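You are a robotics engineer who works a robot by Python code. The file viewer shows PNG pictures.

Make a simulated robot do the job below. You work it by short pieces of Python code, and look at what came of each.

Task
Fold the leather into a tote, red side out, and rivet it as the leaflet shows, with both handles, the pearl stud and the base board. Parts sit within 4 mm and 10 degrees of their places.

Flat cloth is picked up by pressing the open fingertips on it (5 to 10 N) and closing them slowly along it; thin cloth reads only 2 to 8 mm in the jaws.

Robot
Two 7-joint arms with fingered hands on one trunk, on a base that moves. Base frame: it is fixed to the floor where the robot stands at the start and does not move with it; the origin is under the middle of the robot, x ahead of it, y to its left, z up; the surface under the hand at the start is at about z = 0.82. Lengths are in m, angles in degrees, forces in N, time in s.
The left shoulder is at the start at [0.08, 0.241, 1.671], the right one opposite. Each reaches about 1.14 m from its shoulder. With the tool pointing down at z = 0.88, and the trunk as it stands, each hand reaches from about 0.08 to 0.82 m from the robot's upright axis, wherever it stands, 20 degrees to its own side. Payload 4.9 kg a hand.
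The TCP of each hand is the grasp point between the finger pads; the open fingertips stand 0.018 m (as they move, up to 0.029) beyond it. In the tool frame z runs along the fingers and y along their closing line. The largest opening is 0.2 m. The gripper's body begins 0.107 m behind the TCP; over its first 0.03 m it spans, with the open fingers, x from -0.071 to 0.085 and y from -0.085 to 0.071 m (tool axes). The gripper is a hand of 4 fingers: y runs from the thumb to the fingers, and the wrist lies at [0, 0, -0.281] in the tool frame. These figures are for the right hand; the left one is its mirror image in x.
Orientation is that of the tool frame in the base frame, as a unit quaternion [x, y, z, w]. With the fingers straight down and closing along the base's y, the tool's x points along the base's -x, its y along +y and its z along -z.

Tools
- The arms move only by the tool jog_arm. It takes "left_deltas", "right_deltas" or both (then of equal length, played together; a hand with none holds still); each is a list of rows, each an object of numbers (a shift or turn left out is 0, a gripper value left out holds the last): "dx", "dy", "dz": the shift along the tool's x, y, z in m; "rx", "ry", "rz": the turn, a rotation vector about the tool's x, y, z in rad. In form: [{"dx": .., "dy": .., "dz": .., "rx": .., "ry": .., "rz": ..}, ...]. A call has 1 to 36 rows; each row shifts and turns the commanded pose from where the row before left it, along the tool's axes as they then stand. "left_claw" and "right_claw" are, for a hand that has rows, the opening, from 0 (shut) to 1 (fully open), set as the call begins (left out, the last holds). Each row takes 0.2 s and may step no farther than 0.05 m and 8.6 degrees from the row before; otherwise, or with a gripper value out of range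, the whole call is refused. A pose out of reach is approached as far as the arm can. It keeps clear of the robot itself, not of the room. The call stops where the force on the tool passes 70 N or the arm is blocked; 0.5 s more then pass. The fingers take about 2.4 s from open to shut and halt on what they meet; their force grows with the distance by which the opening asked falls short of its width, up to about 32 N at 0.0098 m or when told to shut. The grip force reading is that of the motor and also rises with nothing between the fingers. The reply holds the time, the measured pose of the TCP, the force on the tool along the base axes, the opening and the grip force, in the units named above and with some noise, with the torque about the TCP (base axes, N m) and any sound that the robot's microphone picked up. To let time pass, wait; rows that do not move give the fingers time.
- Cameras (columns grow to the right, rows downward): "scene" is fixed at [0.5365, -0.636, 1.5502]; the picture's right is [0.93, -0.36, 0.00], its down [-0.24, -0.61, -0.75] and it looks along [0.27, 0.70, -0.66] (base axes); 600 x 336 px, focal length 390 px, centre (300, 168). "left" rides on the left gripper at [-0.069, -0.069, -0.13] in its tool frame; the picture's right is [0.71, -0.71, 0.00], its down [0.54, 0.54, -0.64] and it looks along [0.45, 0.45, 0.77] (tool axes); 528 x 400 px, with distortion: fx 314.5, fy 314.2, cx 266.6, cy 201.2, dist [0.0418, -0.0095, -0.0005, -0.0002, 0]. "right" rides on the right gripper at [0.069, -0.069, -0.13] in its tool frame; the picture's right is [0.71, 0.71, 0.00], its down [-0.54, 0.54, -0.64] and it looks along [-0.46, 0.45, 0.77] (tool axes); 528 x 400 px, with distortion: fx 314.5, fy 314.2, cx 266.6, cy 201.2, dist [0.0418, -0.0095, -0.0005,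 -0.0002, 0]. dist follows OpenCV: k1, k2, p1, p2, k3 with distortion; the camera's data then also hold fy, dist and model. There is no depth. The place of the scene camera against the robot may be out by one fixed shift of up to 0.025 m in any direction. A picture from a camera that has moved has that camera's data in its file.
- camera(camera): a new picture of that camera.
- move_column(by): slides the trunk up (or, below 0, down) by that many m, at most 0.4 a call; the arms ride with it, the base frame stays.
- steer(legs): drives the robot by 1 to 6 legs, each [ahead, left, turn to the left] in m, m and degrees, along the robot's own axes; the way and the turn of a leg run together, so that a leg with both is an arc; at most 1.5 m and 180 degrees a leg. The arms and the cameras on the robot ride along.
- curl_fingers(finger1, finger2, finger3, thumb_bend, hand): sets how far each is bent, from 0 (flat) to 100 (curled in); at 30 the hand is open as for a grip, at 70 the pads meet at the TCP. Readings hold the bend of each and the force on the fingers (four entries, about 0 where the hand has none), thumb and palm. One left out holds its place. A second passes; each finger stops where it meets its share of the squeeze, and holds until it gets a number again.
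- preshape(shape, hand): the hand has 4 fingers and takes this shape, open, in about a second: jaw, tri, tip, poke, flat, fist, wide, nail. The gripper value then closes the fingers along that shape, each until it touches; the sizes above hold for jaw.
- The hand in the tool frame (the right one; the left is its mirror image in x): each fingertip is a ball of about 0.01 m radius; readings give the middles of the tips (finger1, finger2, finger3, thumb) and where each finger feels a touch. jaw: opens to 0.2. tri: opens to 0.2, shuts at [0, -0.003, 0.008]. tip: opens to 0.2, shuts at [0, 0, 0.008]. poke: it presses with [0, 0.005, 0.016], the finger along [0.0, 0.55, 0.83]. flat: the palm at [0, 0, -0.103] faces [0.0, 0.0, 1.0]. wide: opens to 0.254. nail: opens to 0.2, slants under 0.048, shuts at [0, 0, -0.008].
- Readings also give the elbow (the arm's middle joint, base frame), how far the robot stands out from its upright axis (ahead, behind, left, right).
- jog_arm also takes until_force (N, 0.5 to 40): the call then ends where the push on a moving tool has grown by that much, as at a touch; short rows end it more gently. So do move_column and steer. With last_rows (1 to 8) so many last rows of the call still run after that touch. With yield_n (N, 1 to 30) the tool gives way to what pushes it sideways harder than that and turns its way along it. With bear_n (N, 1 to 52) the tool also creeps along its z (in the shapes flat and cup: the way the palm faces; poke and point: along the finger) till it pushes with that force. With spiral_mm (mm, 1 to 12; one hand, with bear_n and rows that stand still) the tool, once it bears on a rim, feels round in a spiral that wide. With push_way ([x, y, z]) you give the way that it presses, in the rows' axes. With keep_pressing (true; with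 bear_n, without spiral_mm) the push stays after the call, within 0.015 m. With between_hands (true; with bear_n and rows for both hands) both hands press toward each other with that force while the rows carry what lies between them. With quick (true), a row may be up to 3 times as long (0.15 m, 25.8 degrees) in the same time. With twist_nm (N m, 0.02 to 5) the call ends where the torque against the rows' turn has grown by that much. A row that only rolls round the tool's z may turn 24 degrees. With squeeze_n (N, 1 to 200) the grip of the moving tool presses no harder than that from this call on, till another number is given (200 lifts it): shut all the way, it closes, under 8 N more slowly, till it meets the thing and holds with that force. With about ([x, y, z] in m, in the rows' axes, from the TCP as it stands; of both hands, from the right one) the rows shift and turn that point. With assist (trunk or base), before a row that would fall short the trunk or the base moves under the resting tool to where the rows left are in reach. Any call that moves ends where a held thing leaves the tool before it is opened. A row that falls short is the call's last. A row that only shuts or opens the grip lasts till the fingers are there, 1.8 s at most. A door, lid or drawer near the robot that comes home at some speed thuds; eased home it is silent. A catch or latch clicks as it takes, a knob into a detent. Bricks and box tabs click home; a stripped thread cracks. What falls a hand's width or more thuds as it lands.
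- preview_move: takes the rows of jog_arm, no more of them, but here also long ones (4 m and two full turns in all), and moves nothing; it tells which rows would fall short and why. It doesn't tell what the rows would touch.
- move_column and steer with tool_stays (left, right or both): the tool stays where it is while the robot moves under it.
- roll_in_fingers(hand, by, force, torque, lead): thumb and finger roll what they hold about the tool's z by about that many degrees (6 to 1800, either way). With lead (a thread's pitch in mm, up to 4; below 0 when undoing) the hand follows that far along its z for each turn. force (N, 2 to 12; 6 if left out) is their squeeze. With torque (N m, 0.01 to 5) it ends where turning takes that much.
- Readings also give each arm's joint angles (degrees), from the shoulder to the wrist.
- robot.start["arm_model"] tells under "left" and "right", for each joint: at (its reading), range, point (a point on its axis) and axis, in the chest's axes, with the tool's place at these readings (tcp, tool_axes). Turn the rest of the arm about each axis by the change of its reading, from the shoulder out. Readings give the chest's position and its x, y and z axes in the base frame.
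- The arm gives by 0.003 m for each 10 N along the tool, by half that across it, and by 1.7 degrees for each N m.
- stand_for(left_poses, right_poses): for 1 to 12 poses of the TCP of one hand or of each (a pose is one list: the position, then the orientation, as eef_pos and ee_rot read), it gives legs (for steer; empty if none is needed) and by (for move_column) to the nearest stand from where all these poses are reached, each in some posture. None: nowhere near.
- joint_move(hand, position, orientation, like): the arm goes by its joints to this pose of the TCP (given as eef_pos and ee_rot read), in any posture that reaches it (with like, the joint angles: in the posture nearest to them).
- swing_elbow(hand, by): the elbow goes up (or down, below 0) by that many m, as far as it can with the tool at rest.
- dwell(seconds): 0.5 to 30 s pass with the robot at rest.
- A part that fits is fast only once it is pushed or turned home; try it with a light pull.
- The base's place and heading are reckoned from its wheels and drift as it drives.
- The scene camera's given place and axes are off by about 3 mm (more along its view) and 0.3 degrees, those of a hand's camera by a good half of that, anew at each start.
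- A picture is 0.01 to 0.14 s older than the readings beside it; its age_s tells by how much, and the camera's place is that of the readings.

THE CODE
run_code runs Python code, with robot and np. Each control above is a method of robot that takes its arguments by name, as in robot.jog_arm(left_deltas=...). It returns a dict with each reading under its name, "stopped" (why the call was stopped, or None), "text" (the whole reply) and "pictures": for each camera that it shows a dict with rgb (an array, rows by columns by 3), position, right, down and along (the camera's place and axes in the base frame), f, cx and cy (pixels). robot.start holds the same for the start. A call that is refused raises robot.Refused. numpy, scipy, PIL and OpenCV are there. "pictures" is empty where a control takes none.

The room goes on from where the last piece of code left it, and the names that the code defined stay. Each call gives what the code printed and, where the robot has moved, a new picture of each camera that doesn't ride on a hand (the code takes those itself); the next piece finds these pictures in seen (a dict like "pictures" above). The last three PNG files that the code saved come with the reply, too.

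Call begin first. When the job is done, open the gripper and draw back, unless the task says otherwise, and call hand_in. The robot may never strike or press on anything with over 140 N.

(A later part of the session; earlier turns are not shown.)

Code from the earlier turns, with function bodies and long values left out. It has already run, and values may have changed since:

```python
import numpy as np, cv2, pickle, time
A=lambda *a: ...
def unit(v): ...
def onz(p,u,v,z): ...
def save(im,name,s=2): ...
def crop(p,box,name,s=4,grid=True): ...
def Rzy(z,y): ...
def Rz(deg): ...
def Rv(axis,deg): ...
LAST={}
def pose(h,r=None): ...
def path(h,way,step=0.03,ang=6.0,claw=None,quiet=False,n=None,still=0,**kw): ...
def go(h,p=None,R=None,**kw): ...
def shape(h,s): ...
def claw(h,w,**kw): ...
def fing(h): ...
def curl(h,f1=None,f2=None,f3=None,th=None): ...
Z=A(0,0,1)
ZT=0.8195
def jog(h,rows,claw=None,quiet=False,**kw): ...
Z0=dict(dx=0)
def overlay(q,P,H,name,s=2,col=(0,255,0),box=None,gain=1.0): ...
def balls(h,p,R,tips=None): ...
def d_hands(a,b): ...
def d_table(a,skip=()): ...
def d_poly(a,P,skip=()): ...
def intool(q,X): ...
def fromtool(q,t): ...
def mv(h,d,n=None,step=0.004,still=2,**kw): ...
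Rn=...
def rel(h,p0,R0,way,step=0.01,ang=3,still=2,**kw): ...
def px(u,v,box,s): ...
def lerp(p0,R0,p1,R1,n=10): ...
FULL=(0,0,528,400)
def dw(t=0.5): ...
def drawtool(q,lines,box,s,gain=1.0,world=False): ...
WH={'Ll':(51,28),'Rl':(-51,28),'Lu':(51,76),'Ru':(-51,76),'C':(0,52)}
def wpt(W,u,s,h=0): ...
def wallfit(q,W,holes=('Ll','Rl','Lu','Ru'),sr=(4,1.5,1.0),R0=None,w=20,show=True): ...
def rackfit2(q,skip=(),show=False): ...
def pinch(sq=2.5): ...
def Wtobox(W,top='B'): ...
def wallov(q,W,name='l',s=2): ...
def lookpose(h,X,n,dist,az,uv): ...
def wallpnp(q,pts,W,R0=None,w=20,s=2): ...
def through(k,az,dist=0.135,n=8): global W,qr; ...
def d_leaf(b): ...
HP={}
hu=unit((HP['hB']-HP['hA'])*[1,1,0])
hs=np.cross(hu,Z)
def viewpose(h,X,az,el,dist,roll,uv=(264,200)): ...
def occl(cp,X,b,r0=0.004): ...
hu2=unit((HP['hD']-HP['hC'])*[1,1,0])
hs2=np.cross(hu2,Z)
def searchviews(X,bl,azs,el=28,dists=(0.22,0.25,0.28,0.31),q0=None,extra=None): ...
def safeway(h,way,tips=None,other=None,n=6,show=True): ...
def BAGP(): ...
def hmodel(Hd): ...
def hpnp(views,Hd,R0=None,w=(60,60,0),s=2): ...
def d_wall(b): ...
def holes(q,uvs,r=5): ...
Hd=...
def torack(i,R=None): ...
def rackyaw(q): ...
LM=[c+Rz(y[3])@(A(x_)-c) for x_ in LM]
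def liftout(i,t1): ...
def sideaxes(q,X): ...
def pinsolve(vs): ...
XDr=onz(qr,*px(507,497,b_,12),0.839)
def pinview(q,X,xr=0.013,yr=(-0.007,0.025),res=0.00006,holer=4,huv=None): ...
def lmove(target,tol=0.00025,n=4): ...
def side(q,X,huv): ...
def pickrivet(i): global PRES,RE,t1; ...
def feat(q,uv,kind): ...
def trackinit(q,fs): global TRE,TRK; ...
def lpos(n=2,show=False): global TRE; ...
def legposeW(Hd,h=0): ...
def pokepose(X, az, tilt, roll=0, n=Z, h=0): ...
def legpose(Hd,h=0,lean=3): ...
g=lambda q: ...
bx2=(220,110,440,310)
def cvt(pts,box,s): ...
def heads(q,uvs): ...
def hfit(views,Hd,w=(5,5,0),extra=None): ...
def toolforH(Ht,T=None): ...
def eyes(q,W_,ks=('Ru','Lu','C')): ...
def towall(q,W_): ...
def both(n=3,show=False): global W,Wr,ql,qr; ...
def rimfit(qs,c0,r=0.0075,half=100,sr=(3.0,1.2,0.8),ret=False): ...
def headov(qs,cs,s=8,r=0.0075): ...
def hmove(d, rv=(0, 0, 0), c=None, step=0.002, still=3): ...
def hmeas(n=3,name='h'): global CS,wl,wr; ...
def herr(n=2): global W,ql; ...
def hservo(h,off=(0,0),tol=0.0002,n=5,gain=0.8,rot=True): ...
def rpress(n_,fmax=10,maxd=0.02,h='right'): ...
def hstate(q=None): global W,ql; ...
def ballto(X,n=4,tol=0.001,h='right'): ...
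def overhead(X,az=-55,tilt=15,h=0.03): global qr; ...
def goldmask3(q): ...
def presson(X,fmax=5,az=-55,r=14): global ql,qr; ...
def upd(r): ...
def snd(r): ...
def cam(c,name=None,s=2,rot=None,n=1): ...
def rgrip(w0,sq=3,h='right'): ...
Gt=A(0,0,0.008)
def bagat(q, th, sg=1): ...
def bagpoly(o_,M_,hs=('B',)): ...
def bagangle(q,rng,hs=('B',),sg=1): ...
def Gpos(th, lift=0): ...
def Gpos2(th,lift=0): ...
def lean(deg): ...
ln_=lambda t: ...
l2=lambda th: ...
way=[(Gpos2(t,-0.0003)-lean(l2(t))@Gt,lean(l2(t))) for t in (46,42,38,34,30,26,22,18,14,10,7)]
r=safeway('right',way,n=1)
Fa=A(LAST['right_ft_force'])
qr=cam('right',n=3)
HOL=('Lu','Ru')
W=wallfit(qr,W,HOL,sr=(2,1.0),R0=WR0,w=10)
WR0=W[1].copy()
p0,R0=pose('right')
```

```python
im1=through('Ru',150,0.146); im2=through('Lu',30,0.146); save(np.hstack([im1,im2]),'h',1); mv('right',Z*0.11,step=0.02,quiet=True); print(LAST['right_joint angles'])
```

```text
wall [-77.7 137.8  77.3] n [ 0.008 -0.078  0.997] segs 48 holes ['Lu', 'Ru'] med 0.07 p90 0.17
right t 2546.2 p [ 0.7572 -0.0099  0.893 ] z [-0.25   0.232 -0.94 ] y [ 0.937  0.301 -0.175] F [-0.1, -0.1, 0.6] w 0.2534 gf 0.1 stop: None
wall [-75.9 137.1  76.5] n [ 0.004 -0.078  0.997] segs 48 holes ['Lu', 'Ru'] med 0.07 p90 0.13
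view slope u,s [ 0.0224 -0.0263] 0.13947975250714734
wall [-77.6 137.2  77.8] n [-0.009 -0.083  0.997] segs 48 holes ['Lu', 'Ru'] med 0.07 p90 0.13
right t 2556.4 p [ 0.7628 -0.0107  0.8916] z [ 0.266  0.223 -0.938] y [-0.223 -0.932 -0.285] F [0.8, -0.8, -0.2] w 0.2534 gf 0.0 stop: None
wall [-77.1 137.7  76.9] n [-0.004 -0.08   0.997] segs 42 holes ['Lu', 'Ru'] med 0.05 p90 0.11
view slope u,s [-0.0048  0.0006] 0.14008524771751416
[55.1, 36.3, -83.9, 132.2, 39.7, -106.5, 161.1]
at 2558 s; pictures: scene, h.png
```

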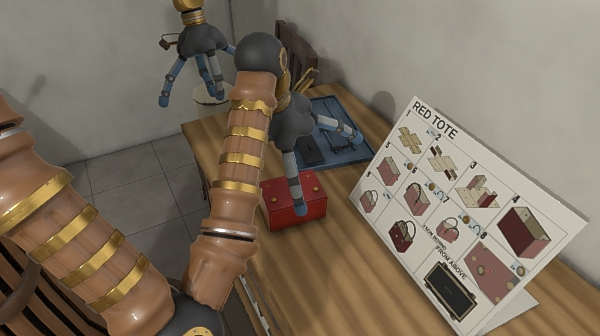

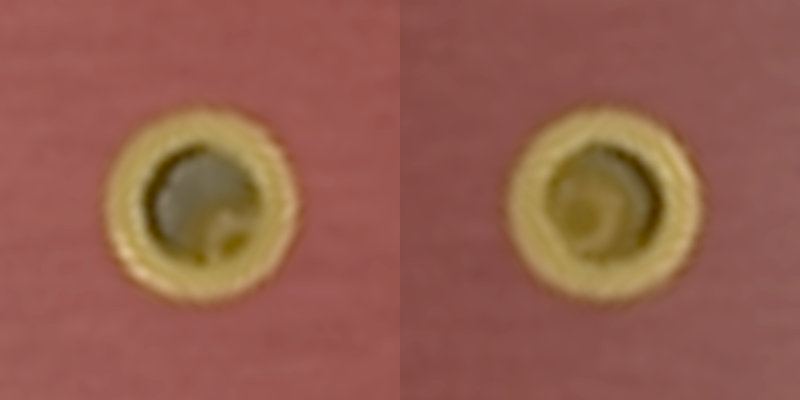

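```python
shape('right','fist'); p0,R0=pose('right'); way=[(A(0.72,-0.12,1.03),Rzy(-Z,Rz(70)@R0[:,1]))]; r=safeway('right',way); assert r[0]<1 and min(r[1:])>20
path('right',way,step=0.025,ang=7)
HdOld=(Hd[0].copy(),Hd[1].copy()); H2=((HP['hA']+HP['hB'])/2*[1,1,0]+Z*0.836,np.stack([-hu,hs,Z],1))
def nestpose(Hn,h=0,lean_=-3):
    R_=Rzy(-Z,Hn[1][:,0]*np.cos(0.04)-Hn[1][:,1]*np.sin(0.04)); R_=Rv(R_[:,1],lean_)@R_; p_=wpt(Hn,-51,30.5,0)-R_@A(0,0,0.008); p_[2]=0.8455+h; return p_,R_
jog('left',[Z0],squeeze_n=200,quiet=True); shape('left','tip'); claw('left',0.12)
p_,R_=nestpose(H2,0.018); p0,R0=pose('left'); way=[(A(0.85,0.3,0.98),lerp(p0,R0,p_,R_,2)[1][1]),(p_+Z*0.06,R_),(p_,R_)]; r=safeway('left',way,n=3); print(d_wall(balls('left',p_,R_))); assert r[0]<1 and r[4]>15
path('left',way,step=0.018,ang=6,still=3); ql=cam('left',n=4); overlay(ql,*hmodel(H2),'l2',2,gain=1.5); save(drawtool(ql,[],bx2,5,1.8),'l',1)
```

```text
ik,table,bag,leaf,hands [  0. 185. 106. 210. 252.] [  57.   58.  -87.  129.   66. -112.  100.]
right t 2562.4 p [ 0.7177 -0.1214  1.0286] z [ 0.007  0.004 -1.   ] y [ 0.834 -0.552  0.004] F [-0.5, 0.3, 0.6] w 0.0001 gf 0.0 stop: None
ik,table,bag,leaf,hands [  0.  24. 216. 190. 274.] [  29.   75. -104.   68.   82.  -74.  -56.]
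40
left t 2573.2 p [0.9911 0.2629 0.8646] z [-0.054  0.003 -0.999] y [-0.128 -0.992  0.003] F [0.8, 0.7, 0.7] w 0.0232 gf 0.0 stop: None
at 2573 s; pictures: scene, l2.png, l.png
```

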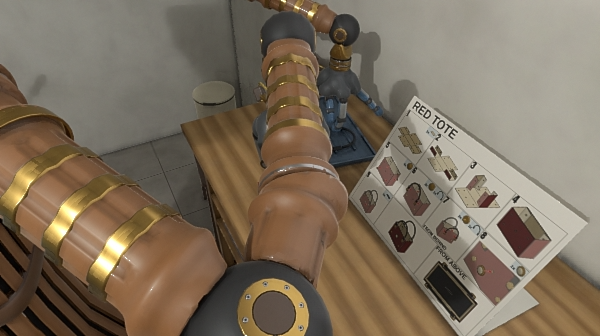

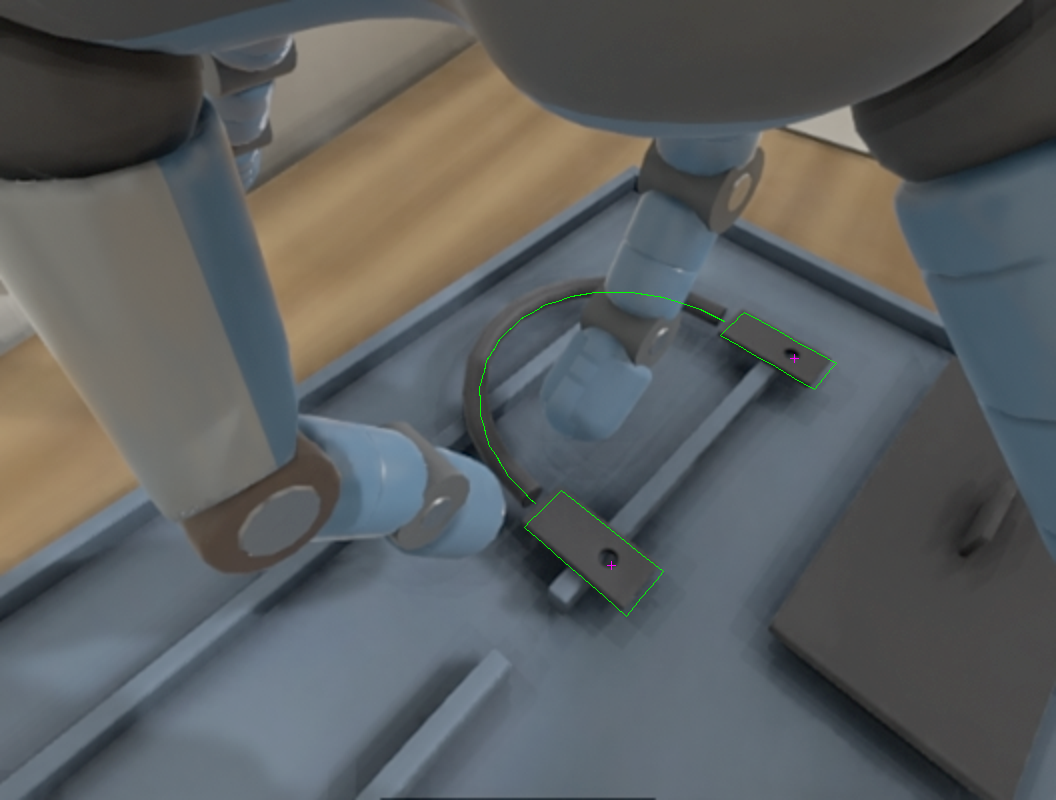

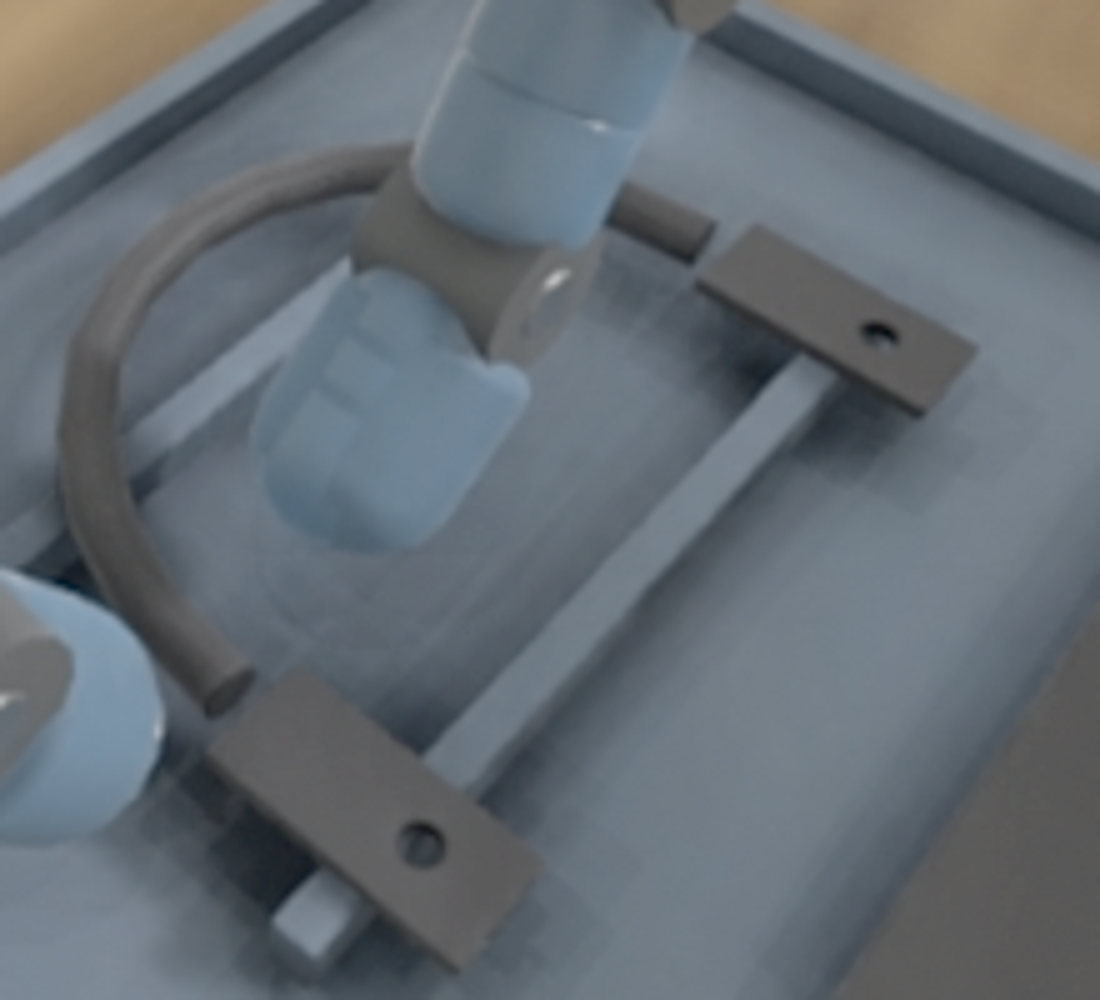

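```python
H2=hfit([(ql,{(-51,0):(421,845),(51,0):(880,333),(-43,24):(298,667),(-59,24):(208,756),(-43,-11):(547,864),(-59,-11):(459,966),(59,24):(756,226),(43,24):(696,279),(59,-11):(979,348),(43,-11):(921,409)},[(150,615),(88,420),(165,250),(340,170),(660,220)],bx2,5)],H2,w=(200,200,0))
p_,R_=nestpose(H2,0.004); go('left',p_,R_,step=0.004,ang=2,still=3)
def floortouch():
    for i in range(12):
        mv('left',-Z*0.0007,n=1,quiet=True); ff=LAST['left_finger forces']
        if ff[1]+ff[4]>0.35: break
    print(i,ff,cam('left')['tp'])
floortouch(); q1=cam('left',n=2); pinch(2.5); q2=cam('left',n=2); mv('left',Z*0.012,step=0.0015,quiet=True); q3=cam('left',n=2); mv('left',Z*0.012,step=0.002,quiet=True); q4=cam('left',n=2); fing('left')
save(np.vstack([np.hstack([g(q1),g(q2)]),np.hstack([g(q3),g(q4)])]),'l',2.3)
```

```text
res [ 0.2  0.  -0.5  0.8  0.4 -0.9 -0.2 -0.5  0.5 -0.6  0.1  0.8 -0.4 -0.7 -0.2  0.   0.2 -0.1  0.8  0.8  0.5 -1.  -0.3  0.4  0.8 -0.1 -0.8 -0. ] 
o [0.9552 0.215  0.835 ] u [-0.088 -0.996  0.004] s [ 0.996 -0.088 -0.   ] n [0.001 0.004 1.   ]
left t 2575.1 p [0.9907 0.2651 0.8506] z [-0.054  0.003 -0.999] y [-0.128 -0.992  0.003] F [-0.9, -0.6, 0.7] w 0.0232 gf 0.0 stop: None
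5 [0.0, 0.0, 0.0, 0.0, 1.4, 0.0] [0.9909 0.2649 0.8463]
left tip w 0.0056 gf 2.1 bend [12.0, 69.0, 13.0, 69.0] tips [[-0.1362, -0.0001, -0.0046], [-0.0002, 0.0129, 0.0083], [0.1353, -0.0002, -0.0039], [0.0001, -0.012, 0.0082]] ff [0.0, 2.3, 0.0, 0.1, 3.0, 0.0]
left tip w 0.0047 gf 2.4 bend [13.0, 68.0, 13.0, 69.0] tips [[-0.1355, -0.0004, -0.0048], [-0.0003, 0.0128, 0.009], [0.1353, -0.0002, -0.0039], [0.0003, -0.0113, 0.0076]] ff [0.0, 1.9, 0.0, 0.0, 1.7, 0.0]
at 2589 s; pictures: scene, l.png
```

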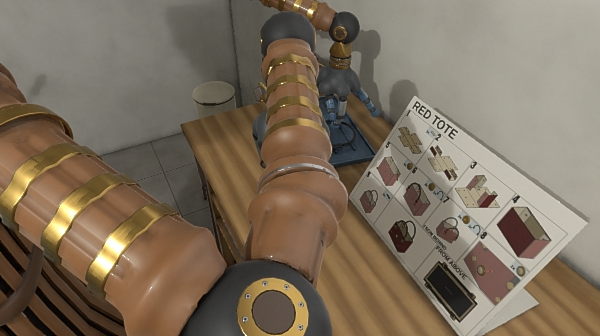

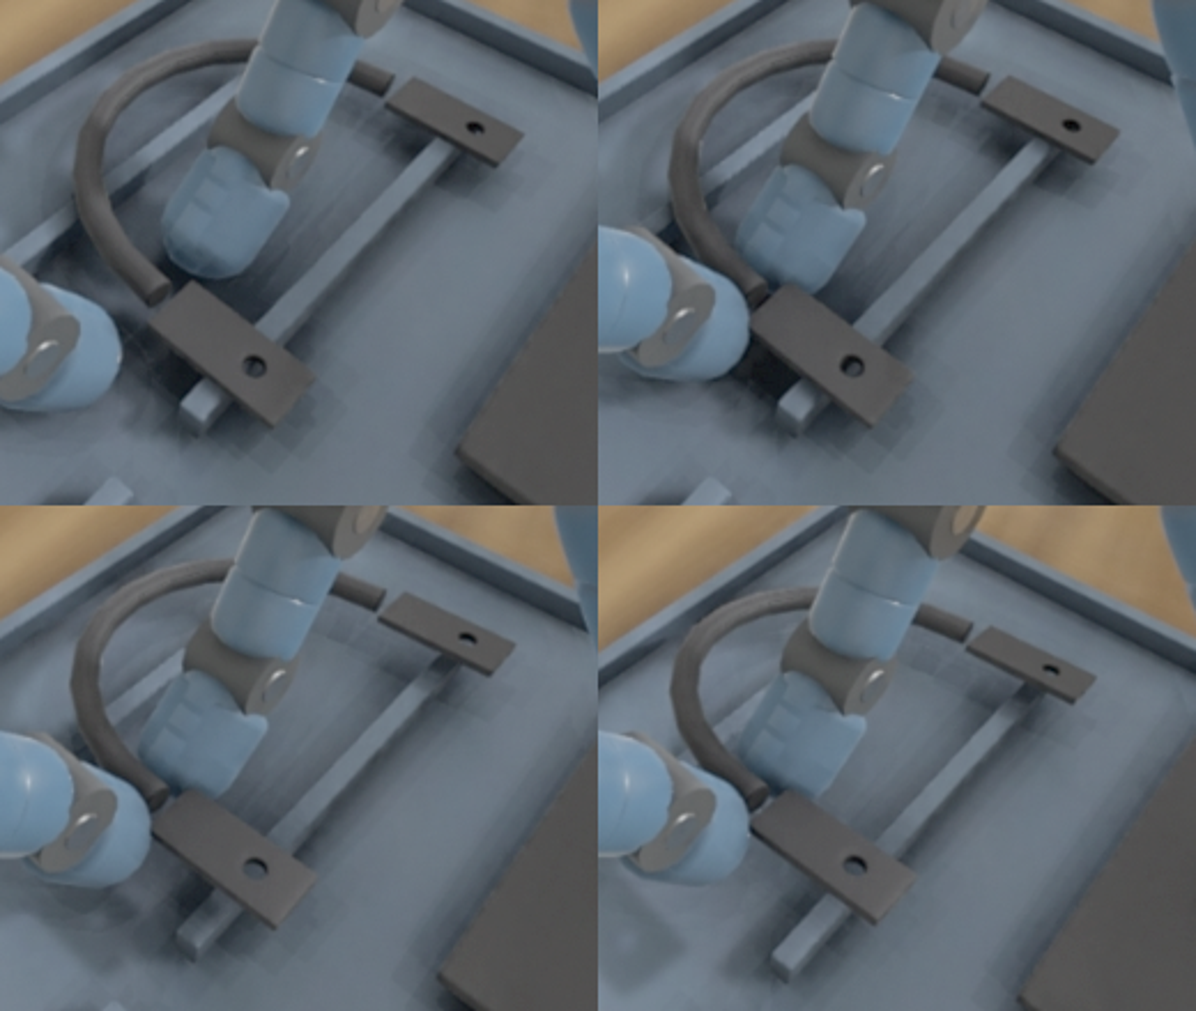

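```python
jog('left',[Z0]*5,claw=0,squeeze_n=9,quiet=True); dw(0.6); mv('left',Z*0.018,step=0.002,quiet=True)
for k in range(3): curl('left',0,None,0,None)
fing('left'); ql=cam('left',n=4); save(drawtool(ql,[],bx2,5,1.8),'l',1)
```

```text
left fingers w 0.126 gf 7.9 bend [4.0, 70.0, 3.0, 69.0] tips [[-0.1399, -0.0006, -0.0099], [-0.0001, 0.0115, 0.0085], [0.1405, 0.0003, -0.0108], [0.0004, -0.0107, 0.0078]] ff [0.0, 8.1, 0.1, 0.0, 7.9, 0.0]
at 2598 s; pictures: scene, l.png
```

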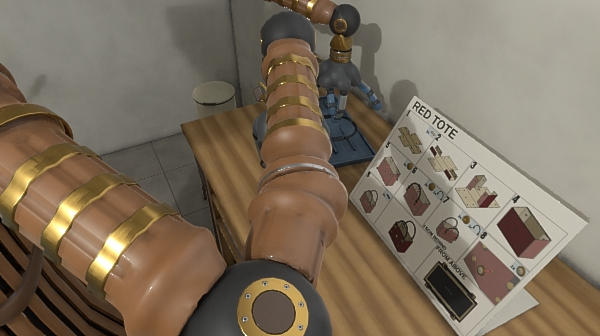

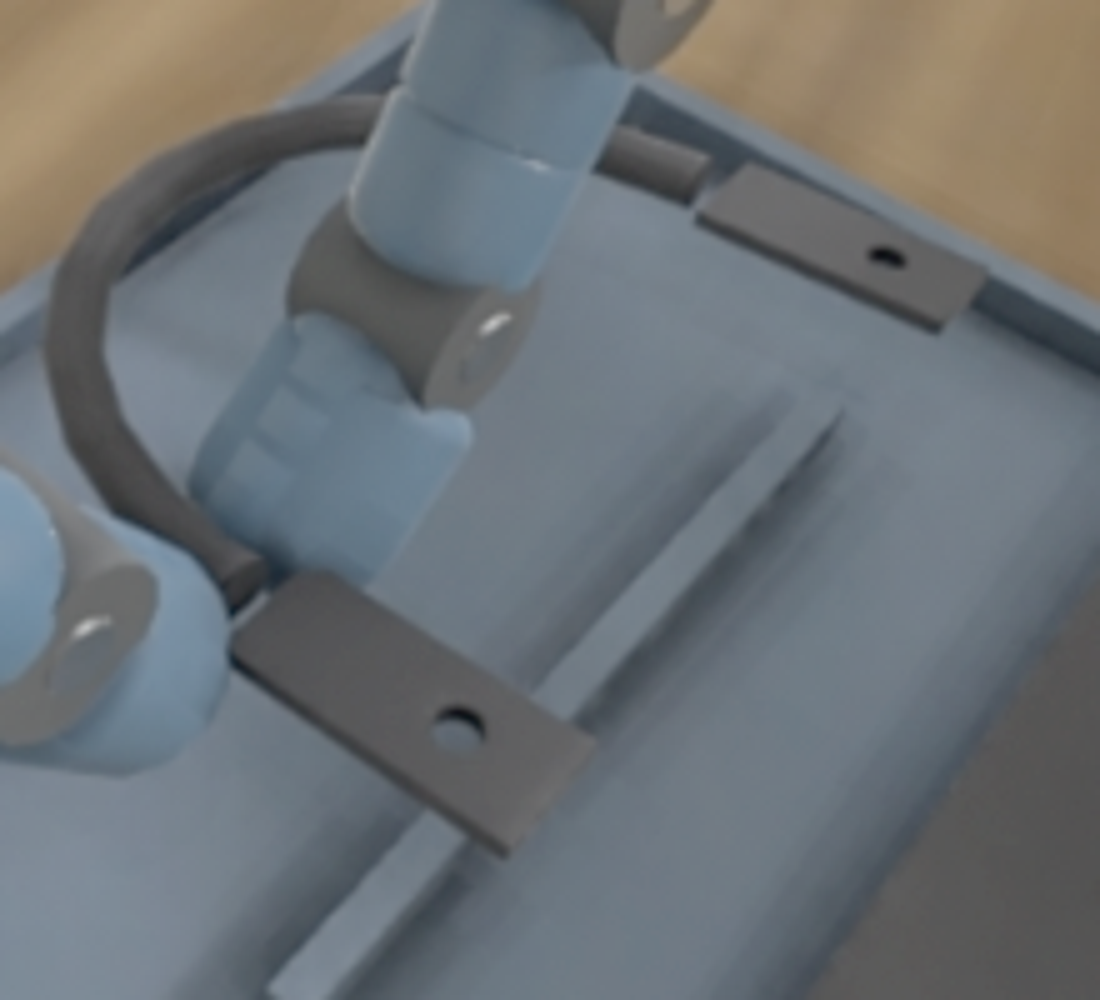

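```python
Hh=hfit([(ql,{(-51,0):(459,729),(51,0):(886,256),(-59,24):(230,648),(-43,-11):(597,741),(-59,-11):(509,846),(59,24):(748,163),(43,24):(696,212),(59,-11):(989,272),(43,-11):(940,325)},[(120,470),(76,350),(150,200),(340,118),(650,162)],bx2,5)],(H2[0]+Z*0.03,H2[1]),extra=lambda Hn:(intool(ql,wpt(Hn,-51,31,-1.5))[1:]-[0.0015,0.011])*[300,200])
THd=(intool(ql,Hh[0]),ql['tR'].T@Hh[1]); print('pinch at',intool(ql,wpt(Hh,-51,31,-1.5))*1000)
# target: near hole at the old place (4 mm further from the rim), heading parallel to the rails, same tilt
XDt=wpt(HdOld,-51,0)-hu2*0.004-hs2*0.001; yaw=np.degrees(np.arctan2(hs2[1],hs2[0])-np.arctan2(-Hh[1][0,0]*-1,-Hh[1][1,0]))
uh=unit(Hh[1][:,0]*[1,1,0]); yaw=np.degrees(np.arctan2(np.cross(uh,-hu2)[2],uh@-hu2)); print(yaw,XDt)
Rt_=Rz(yaw)@Hh[1]; zfar=(Rt_@A(0.102,0,0))[2]; Ht=(XDt+Rt_[:,0]*0.051+Z*(0.008-zfar),Rt_); p_,R_=toolforH(Ht); print(p_,zfar,d_wall(balls('left',p_,R_)))
p0,R0=pose('left'); way=[(A(p_[0],p_[1],p0[2]),R_),(p_,R_)]; safeway('left',way,n=2); path('left',way,step=0.012,ang=3,still=3); ql=cam('left',n=3); overlay(ql,*hmodel((fromtool(ql,THd[0]),ql['tR']@THd[1])),'l',2,gain=1.5)
```

```text
res [ 0.2 -0.  -0.3  0.7 -0.9 -0.4 -0.   0.2  0.2  0.5  0.3 -0.3  0.  -0.2 -0.2 -0.9  0.   0.   0.4  0.7 -0.7  0.8  0.3 -0.3  0.4  0.   0.1  0.5] 
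o [0.957  0.2125 0.8729] u [-0.058 -0.995 -0.085] s [ 0.997 -0.053 -0.064] n [ 0.06  -0.088  0.994]
pinch at [ 0.7442  1.7386 13.659 ]
-1.5521145486216488 [0.9663 0.4157 0.8363]
[0.9972 0.4152 0.8631] -0.008624548270878432 17
ik,table,bag,leaf,hands [  0.  24. 288. 266. 393.] [  40.   75. -104.   65.   83.  -74.  -71.]
left t 2602.1 p [0.9965 0.4171 0.865 ] z [-0.049  0.012 -0.999] y [-0.152 -0.988 -0.004] F [0.4, 0.4, -0.4] w 0.126 gf 8.0 stop: None
at 2602 s; pictures: scene, l.png
```

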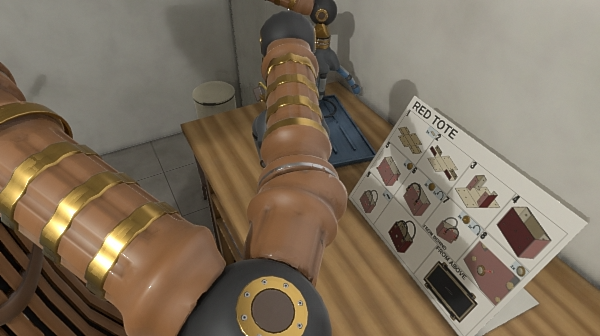

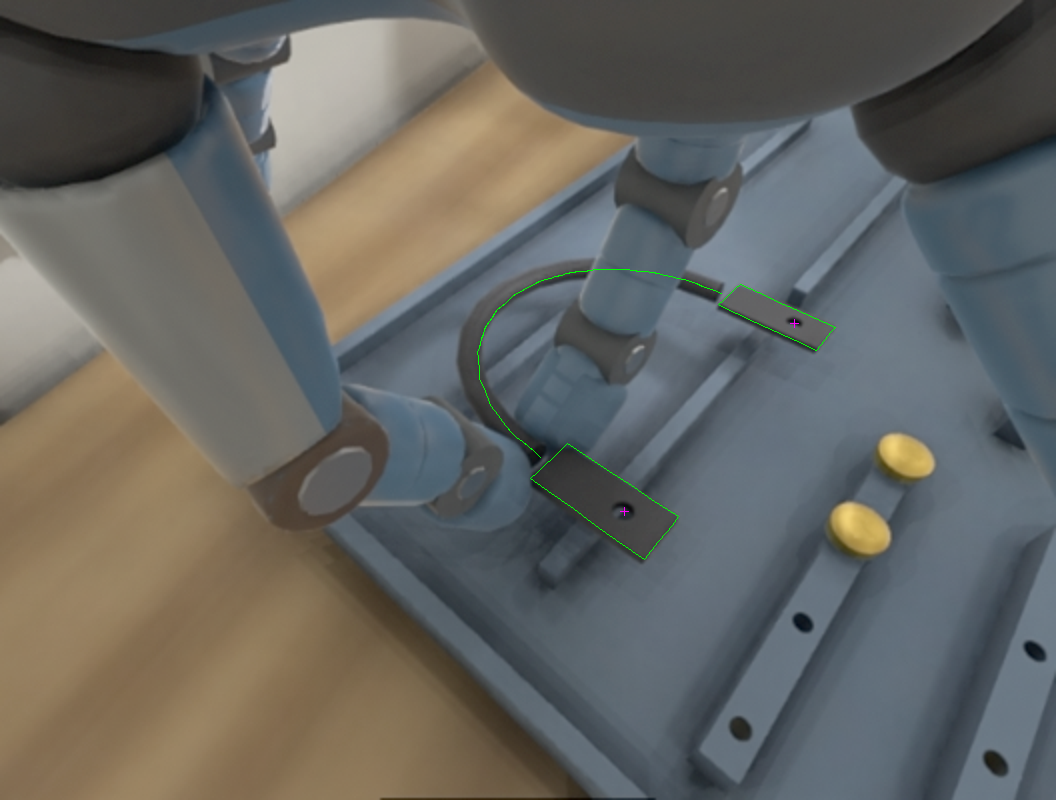

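```python
Hc=(fromtool(ql,THd[0]),ql['tR']@THd[1])
for uv in [(548,566),(660,442),(745,350),(500,377),(560,322)]:
    X=onz(ql,*px(*uv,FULL,2),0.8325); d=X-Hc[0]; print(np.round([1000*d@-hu2,1000*d@hs2],1))
print(wpt(Hc,-51,0),wpt(Hc,51,0),wpt(Hc,0,83))
```

```text
[-67.3   9.4]
[-13.2   9. ]
[39.2  8.4]
[-27.3  63. ]
[ 6.2 64.3]
[0.9656 0.4166 0.8522] [0.9569 0.3155 0.8426] [1.0438 0.3595 0.8421]
at 2602 s; pictures: none, as the robot has not moved
```

```python
mv('left',-Z*0.007,step=0.0015,quiet=True); jog('left',[Z0]*2,squeeze_n=2.5,quiet=True); z=cam('left')['tp'][2]; mv('left',-Z*(z-0.8478),step=0.001,quiet=True); fing('left'); q1=cam('left',n=2); print(q1['tp'],LAST['left_ft_force'])
jog('left',[Z0]*4,claw=0.10,quiet=True); dw(0.8); fing('left'); q2=cam('left',n=2); mv('left',Z*0.02,step=0.004,quiet=True); ql=cam('left',n=4); save(np.hstack([g(q1),g(q2)]),'h',2); save(drawtool(ql,[],bx2,5,1.8),'l',1)
```

```text
left fingers w 0.1267 gf 5.5 bend [4.0, 70.0, 3.0, 69.0] tips [[-0.1399, -0.0006, -0.0099], [0.0015, 0.0109, 0.0076], [0.1405, 0.0003, -0.0108], [0.0008, -0.0118, 0.0072]] ff [0.0, 4.9, 0.1, 0.0, 4.7, 0.0]
[0.9959 0.4155 0.8491] [1.5, -0.7, -0.5]
left tip w 0.02 gf 0.0 bend [0.0, 66.0, 0.0, 66.0] tips [[-0.1449, 0.0, -0.0125], [0.0004, 0.0207, 0.0082], [0.1461, 0.0, -0.0122], [0.0003, -0.0196, 0.0078]] ff [0.0, 0.0, 0.0, 0.0, 0.1, 0.0]
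at 2613 s; pictures: scene, h.png, l.png
```

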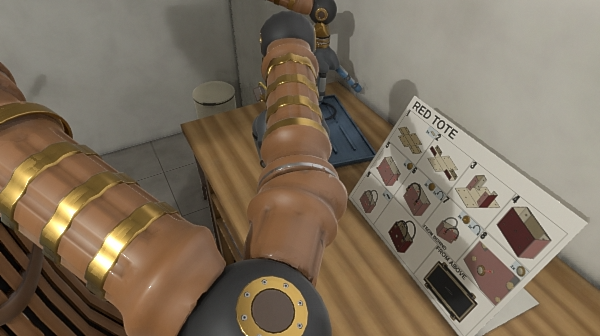

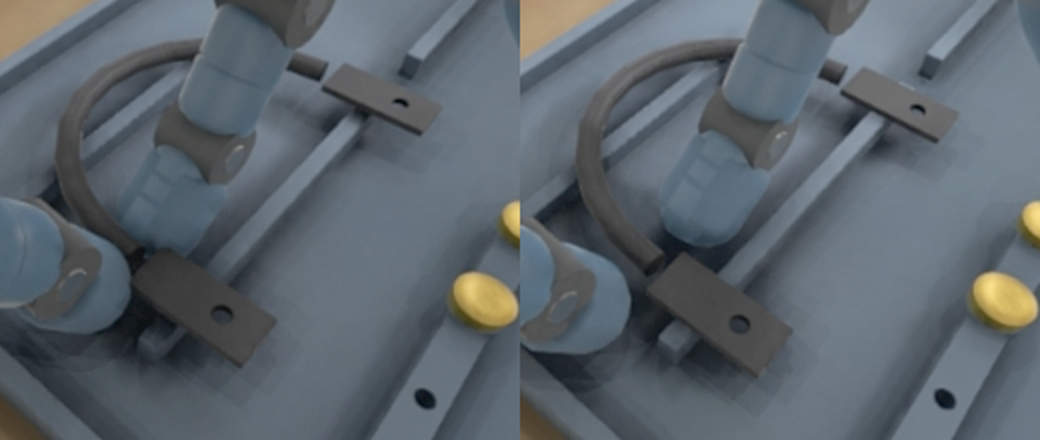

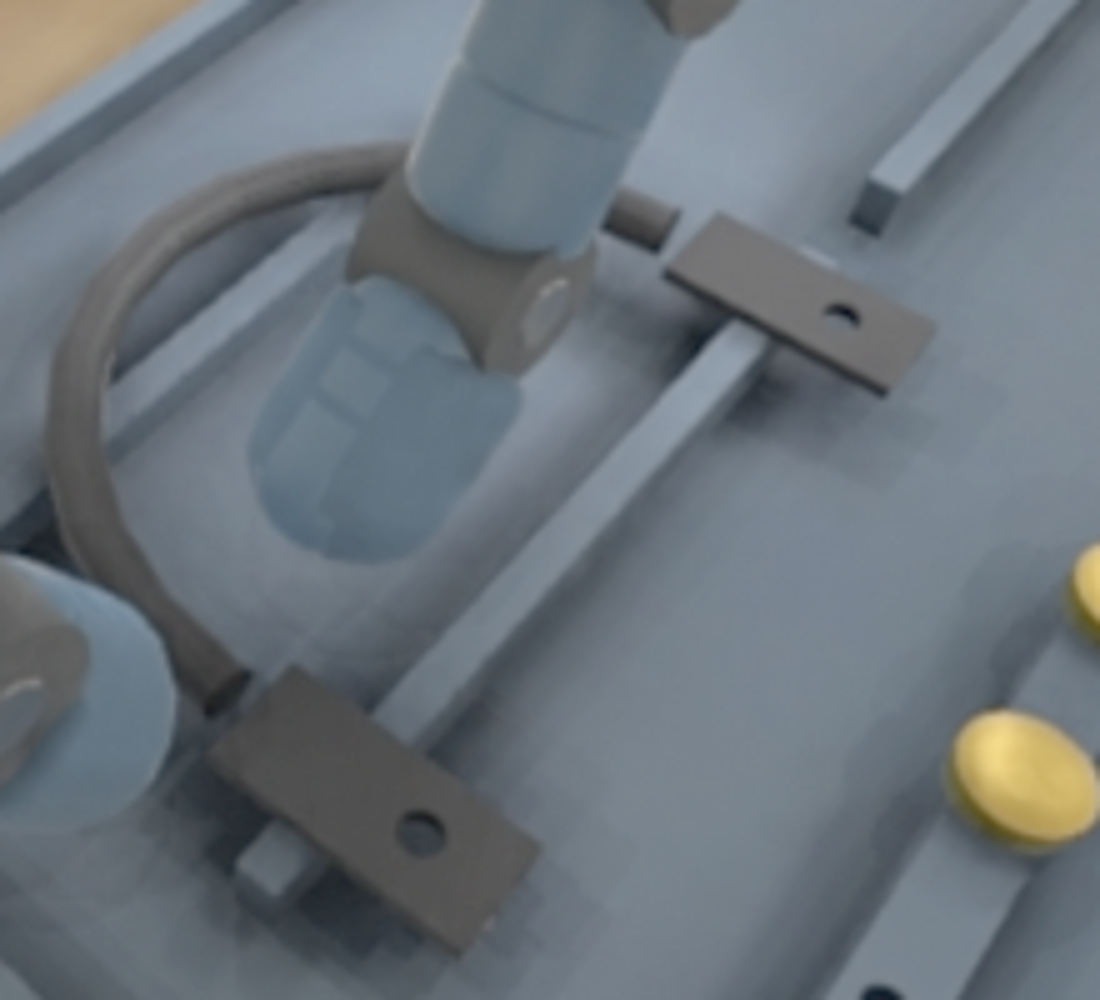

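```python
Hd=hfit([(ql,{(-51,0):(421,833),(51,0):(841,316),(-43,24):(293,663),(-59,24):(206,752),(-43,-11):(541,847),(-59,-11):(459,950),(59,24):(720,210),(43,24):(665,267),(59,-11):(936,326),(43,-11):(884,387)},[(140,610),(76,420),(150,250),(330,170),(640,218)],bx2,5)],HdOld,w=(200,200,0))
XD=wpt(Hd,-51,0); XC=wpt(Hd,51,0); XD[2]=XC[2]=0.8363; off=XDr-wpt(HdOld,-51,0); XDr=XD+off; XCr=XC+off; print(XD,XC)
p0,R0=pose('left'); way=[(p0+A(-0.02,0,0.05),R0),(A(0.92,0.39,0.94),Rn)]; r=safeway('left',way,n=3); assert r[0]<1; path('left',way,step=0.02,ang=6)
V1=viewpose('right',XDr,245,28,0.29,115,(264,335)); p0,R0=pose('right'); L_=lerp(p0,R0,*V1,3)
way=[(A(0.80,-0.02,1.04),L_[1][1]),(A(0.90,0.14,1.0),L_[2][1]),V1]; r=safeway('right',way)
if r[0]<1 and min(r[1:])>20: path('right',way,step=0.025,ang=7,still=2); print(LAST['right_joint angles'])
EMPTY=[0,1,2,3,4,5]; ql=cam('left',n=3); RE=rackfit2(ql,show=True); overlay(ql,{}, {**{i:LM[i]+RE-Z*0.003 for i in range(6,9)},**{i:LM[i]+RE-Z*0.007 for i in range(6)}},'l',2)
```

```text
res [-0.3 -0.2 -0.1  0.6  0.1 -0.9  0.1 -0.1  0.6 -0.9  0.5  0.4 -0.7  0.1 -0.7  0.2  0.7 -0.   0.9  0.9  0.3 -1.3 -0.3  0.1  0.7  0.  -0.9  0. ] 
o [0.962  0.3667 0.8347] u [-0.072 -0.997  0.005] s [ 0.997 -0.072 -0.001] n [0.001 0.005 1.   ]
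[0.9657 0.4175 0.8363] [0.9583 0.3158 0.8363]
ik,table,bag,leaf,hands [  0.  44. 232. 298. 352.] [  52.   78. -101.   93.   75.  -80.    7.]
left t 2615.9 p [0.9165 0.3886 0.9422] z [ 0.022  0.024 -0.999] y [ 0.795 -0.607  0.003] F [0.4, 0.3, -0.6] w 0.02 gf 0.1 stop: None
ik,table,bag,leaf,hands [  0.  75. 110.  70.  39.] [ 16.  54. -81.  68.  96. -41. -26.]
right t 2622.0 p [0.9642 0.2972 0.9214] z [ 0.102  0.825 -0.555] y [0.535 0.425 0.73 ] F [-0.3, 0.7, -0.3] w 0.0001 gf 0.1 stop: None
[17.5, 54.1, -82.9, 69.9, 96.1, -39.6, -24.9]
[(6, 1.08), (7, 1.08)] used [6, 7] holes [0, 1, 2, 3, 4, 5] [-0.  -0.7  1.7] [-0.1  0.4  0.4 -0.3 -0.2  0.1 -0.2 -0.1 -0.  -0.3  0.2 -0.5 -0.1  0.5 -0.   0.3]
at 2622 s; pictures: scene, l.png
```

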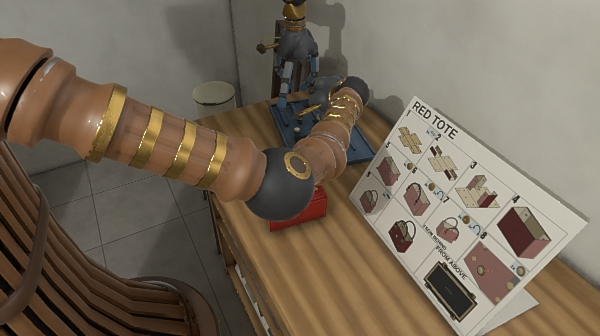

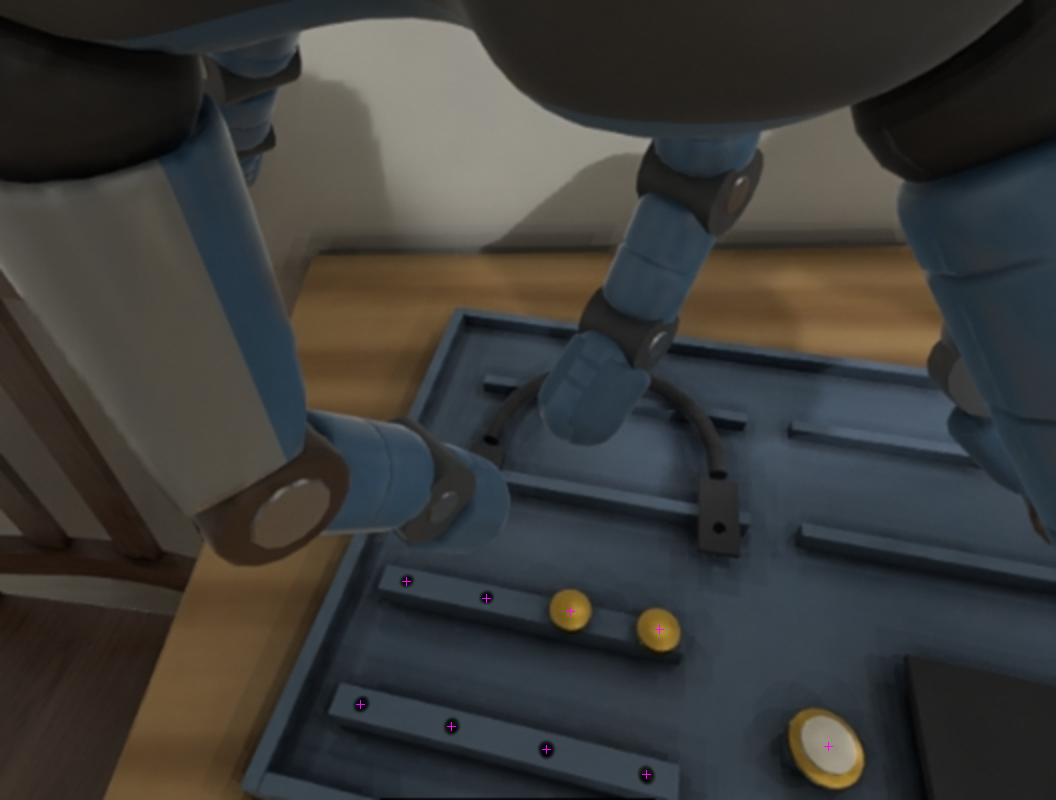

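```python
RnOld=Rn.copy(); Rn=Rzy(-Z,RnOld[:,1]); Rn2=Rz(-12)@Rn
go('right',V1[0]+A(-0.01,-0.08,0.03),step=0.02,quiet=True)
pickrivet(6); EMPTY=[0,1,2,3,4,5,6]
way=[(XD+Z*0.038,Rn),(XD+Z*0.025,Rn)]; safeway('left',way,n=2); path('left',way,step=0.01,still=3)
r=safeway('right',[V1]); assert r[4]>15; go('right',*V1,step=0.02,still=3)
v1=pinview(cam('right',n=5),XDr,holer=5)
V2=viewpose('right',XDr,190,28,0.31,110,(264,335)); Vm=viewpose('right',XDr,218,30,0.33,112,(264,335)); r=safeway('right',[Vm,V2])
if r[0]<1 and min(r[1:])>15:
    path('right',[Vm,V2],step=0.025,ang=6,still=3); v2=pinview(cam('right',n=5),XDr,holer=5); save(np.hstack([v1['im'],v2['im']]),'h',1); d=pinsolve([v1,v2])
ql=cam('left','l2',2,n=4)
```

```text
ik,table,bag,leaf,hands [  0.  42. 211. 275.  79.] [  50.   74. -107.   88.   74.  -73.    6.]
left t 2632.2 p [0.9148 0.3756 0.8655] z [ 0.003  0.004 -1.   ] y [ 0.796 -0.606 -0.   ] F [0.7, 0.2, 0.5] w 0.0236 gf 0.2 stop: None
[50.2, 74.3, -106.4, 89.5, 73.3, -74.0, 7.0]
[(6, 0.99), (7, 1.02)] used [6, 7] holes [0, 1, 2, 3] [-0.4 -1.6  1.8] [-0.4  0.6  0.2 -0.5 -0.1  0.6 -0.1  0.2 -0.   0.   0.3 -0.9]
servo err [-0.07  0.52  0.09] 4
[(6, 0.97), (7, 1.01)] used [6, 7] holes [1, 2, 4] [-0.5 -2.3  1.5] [-0.2  0.3  0.5 -0.7 -0.1 -0.5 -0.1  0.  -0.2  1.1]
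servo err [0.52 0.21 0.27] 4
left nail w 0.0077 gf 3.0 bend [13.0, 73.0, 14.0, 63.0] tips [[-0.134, -0.0009, -0.0037], [-0.0004, 0.0134, -0.0078], [0.1338, 0.0006, -0.0049], [0.001, -0.0147, -0.0082]] ff [0.0, 2.9, 0.0, 0.0, 2.9, 0.0]
[(7, 1.0)] used [7] holes [1, 2, 4, 5] [-1.  -1.1  1.8] [ 0.4 -1.1 -0.4 -0.   0.1 -0.4 -0.1  0.9 -0.   0.8]
[0.588  0.2573 2.4532]
servo err [-1.1  -0.08  0.85] 2
servo err [ 0.19 -0.97  0.08] 2
servo err [ 0.12 -0.22 -0.15] 1
left nail w 0.0074 gf 2.5 bend [13.0, 73.0, 14.0, 63.0] tips [[-0.134, -0.0009, -0.0037], [0.0003, 0.0145, -0.007], [0.1338, 0.0006, -0.0049], [-0.0003, -0.0139, -0.0084]] ff [0.0, 2.4, 0.0, 0.1, 2.4, 0.1]
left fingers w 0.1256 gf 3.9 bend [5.0, 73.0, 11.0, 63.0] tips [[-0.14, 0.0001, -0.0103], [0.0004, 0.0134, -0.0073], [0.1374, -0.0005, -0.0081], [-0.0003, -0.0139, -0.0084]] ff [0.1, 4.0, 0.1, 0.1, 4.1, 0.0]
ik,table,bag,leaf,hands [  0.  38. 237. 290. 108.] [  47.   74. -103.   76.   77.  -73.   -4.]
left t 2669.1 p [0.9667 0.418  0.8606] z [-0.003 -0.008 -1.   ] y [ 0.796 -0.606  0.003] F [-0.2, 0.1, -0.6] w 0.1256 gf 3.9 stop: None
ik,table,bag,leaf,hands [  0.  75. 108.  68.  49.] [ 17.  54. -82.  68.  97. -40. -26.]
right t 2671.2 p [0.9621 0.2995 0.9255] z [ 0.098  0.831 -0.547] y [0.538 0.418 0.732] F [-0.3, 0.6, 1.3] w 0.0001 gf 0.0 stop: None
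ik,table,bag,leaf,hands [  0.  78. 125.  98.  33.] [  5.  22. -69. 100. -17. -62.  78.]
right t 2674.3 p [0.845  0.3457 0.9315] z [ 0.747  0.406 -0.526] y [ 0.651 -0.289  0.702] F [0.1, 0.3, -0.3] w 0.0001 gf 0.0 stop: None
tip-hole mm [ 3.12 -0.56  8.62] res [-0.03 -0.12 -0.03  0.12]
at 2674 s; pictures: scene, l.png, h.png, l2.png
```

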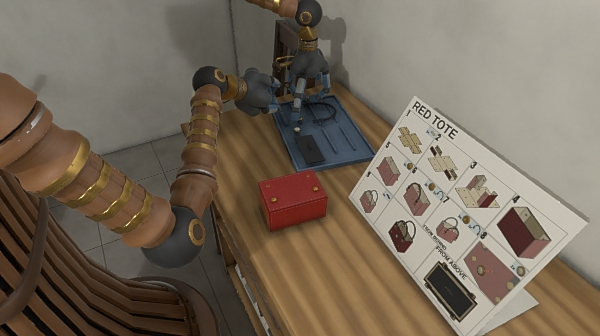

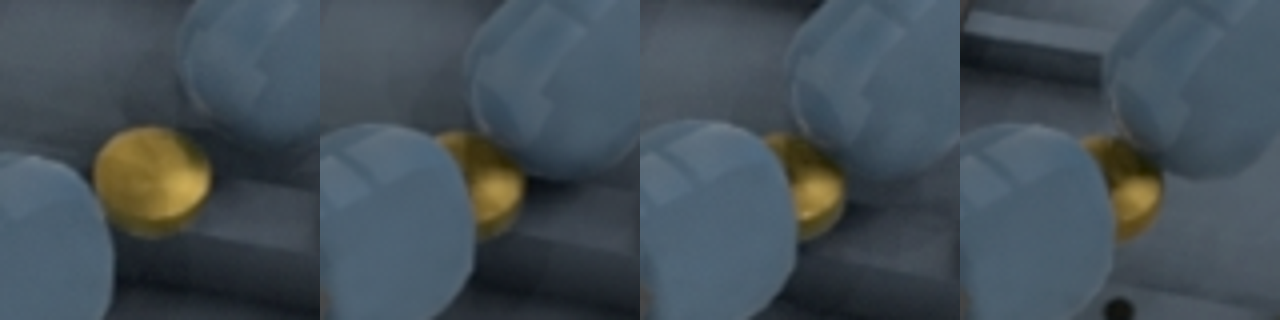

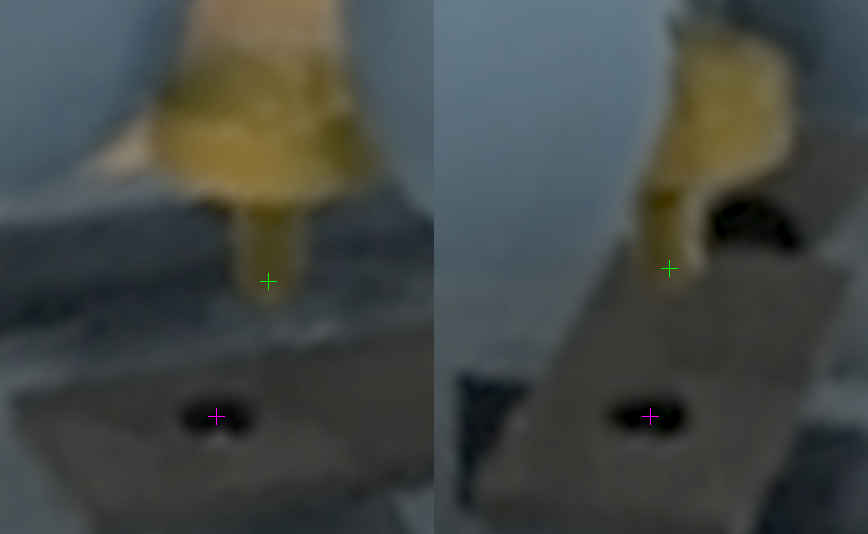

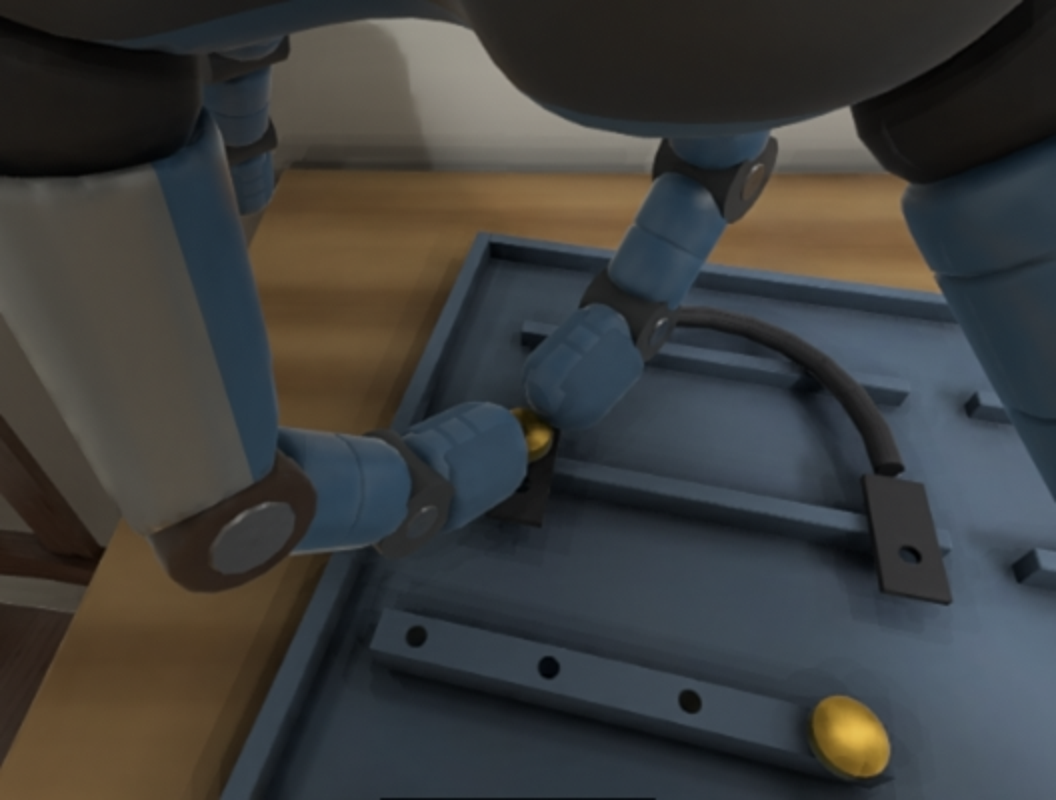

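```python
trackinit(ql,[('d',(416,636),0.835),('d',(548,667),0.835),('d',(690,701),0.835),('g',(849,736),0.838),('d',(909,554),0.836)])
pL0,_=lpos(3,True); pIn=pL0-d+Z*0.0015
lmove(pIn+Z*0.005,tol=0.0004,n=2); lmove(pIn+Z*0.0015,tol=0.0003); ims=[side(cam('right',n=4),XDr,v2['huv'])]
for h_ in [0.2,-1.2,-2.6]:
    lmove(pIn+Z*h_/1000,n=2,tol=0.0003); ims.append(side(cam('right',n=3),XDr,v2['huv']))
save(np.hstack(ims),'h',1)
```

```text
trk [ 0.   0.1  0.  -0.  -0.   0.   0.  -0.  -0.  -0.1]
lmove err [ 0.03  0.4  -0.16] 2
lmove err [-0.12 -0.23  0.12] 2
lmove err [ 0.02  0.04 -0.09] 2
lmove err [-0.69  0.09  0.51] 2
lmove err [0.23 0.08 0.43] 2
at 2688 s; pictures: scene, h.png
```

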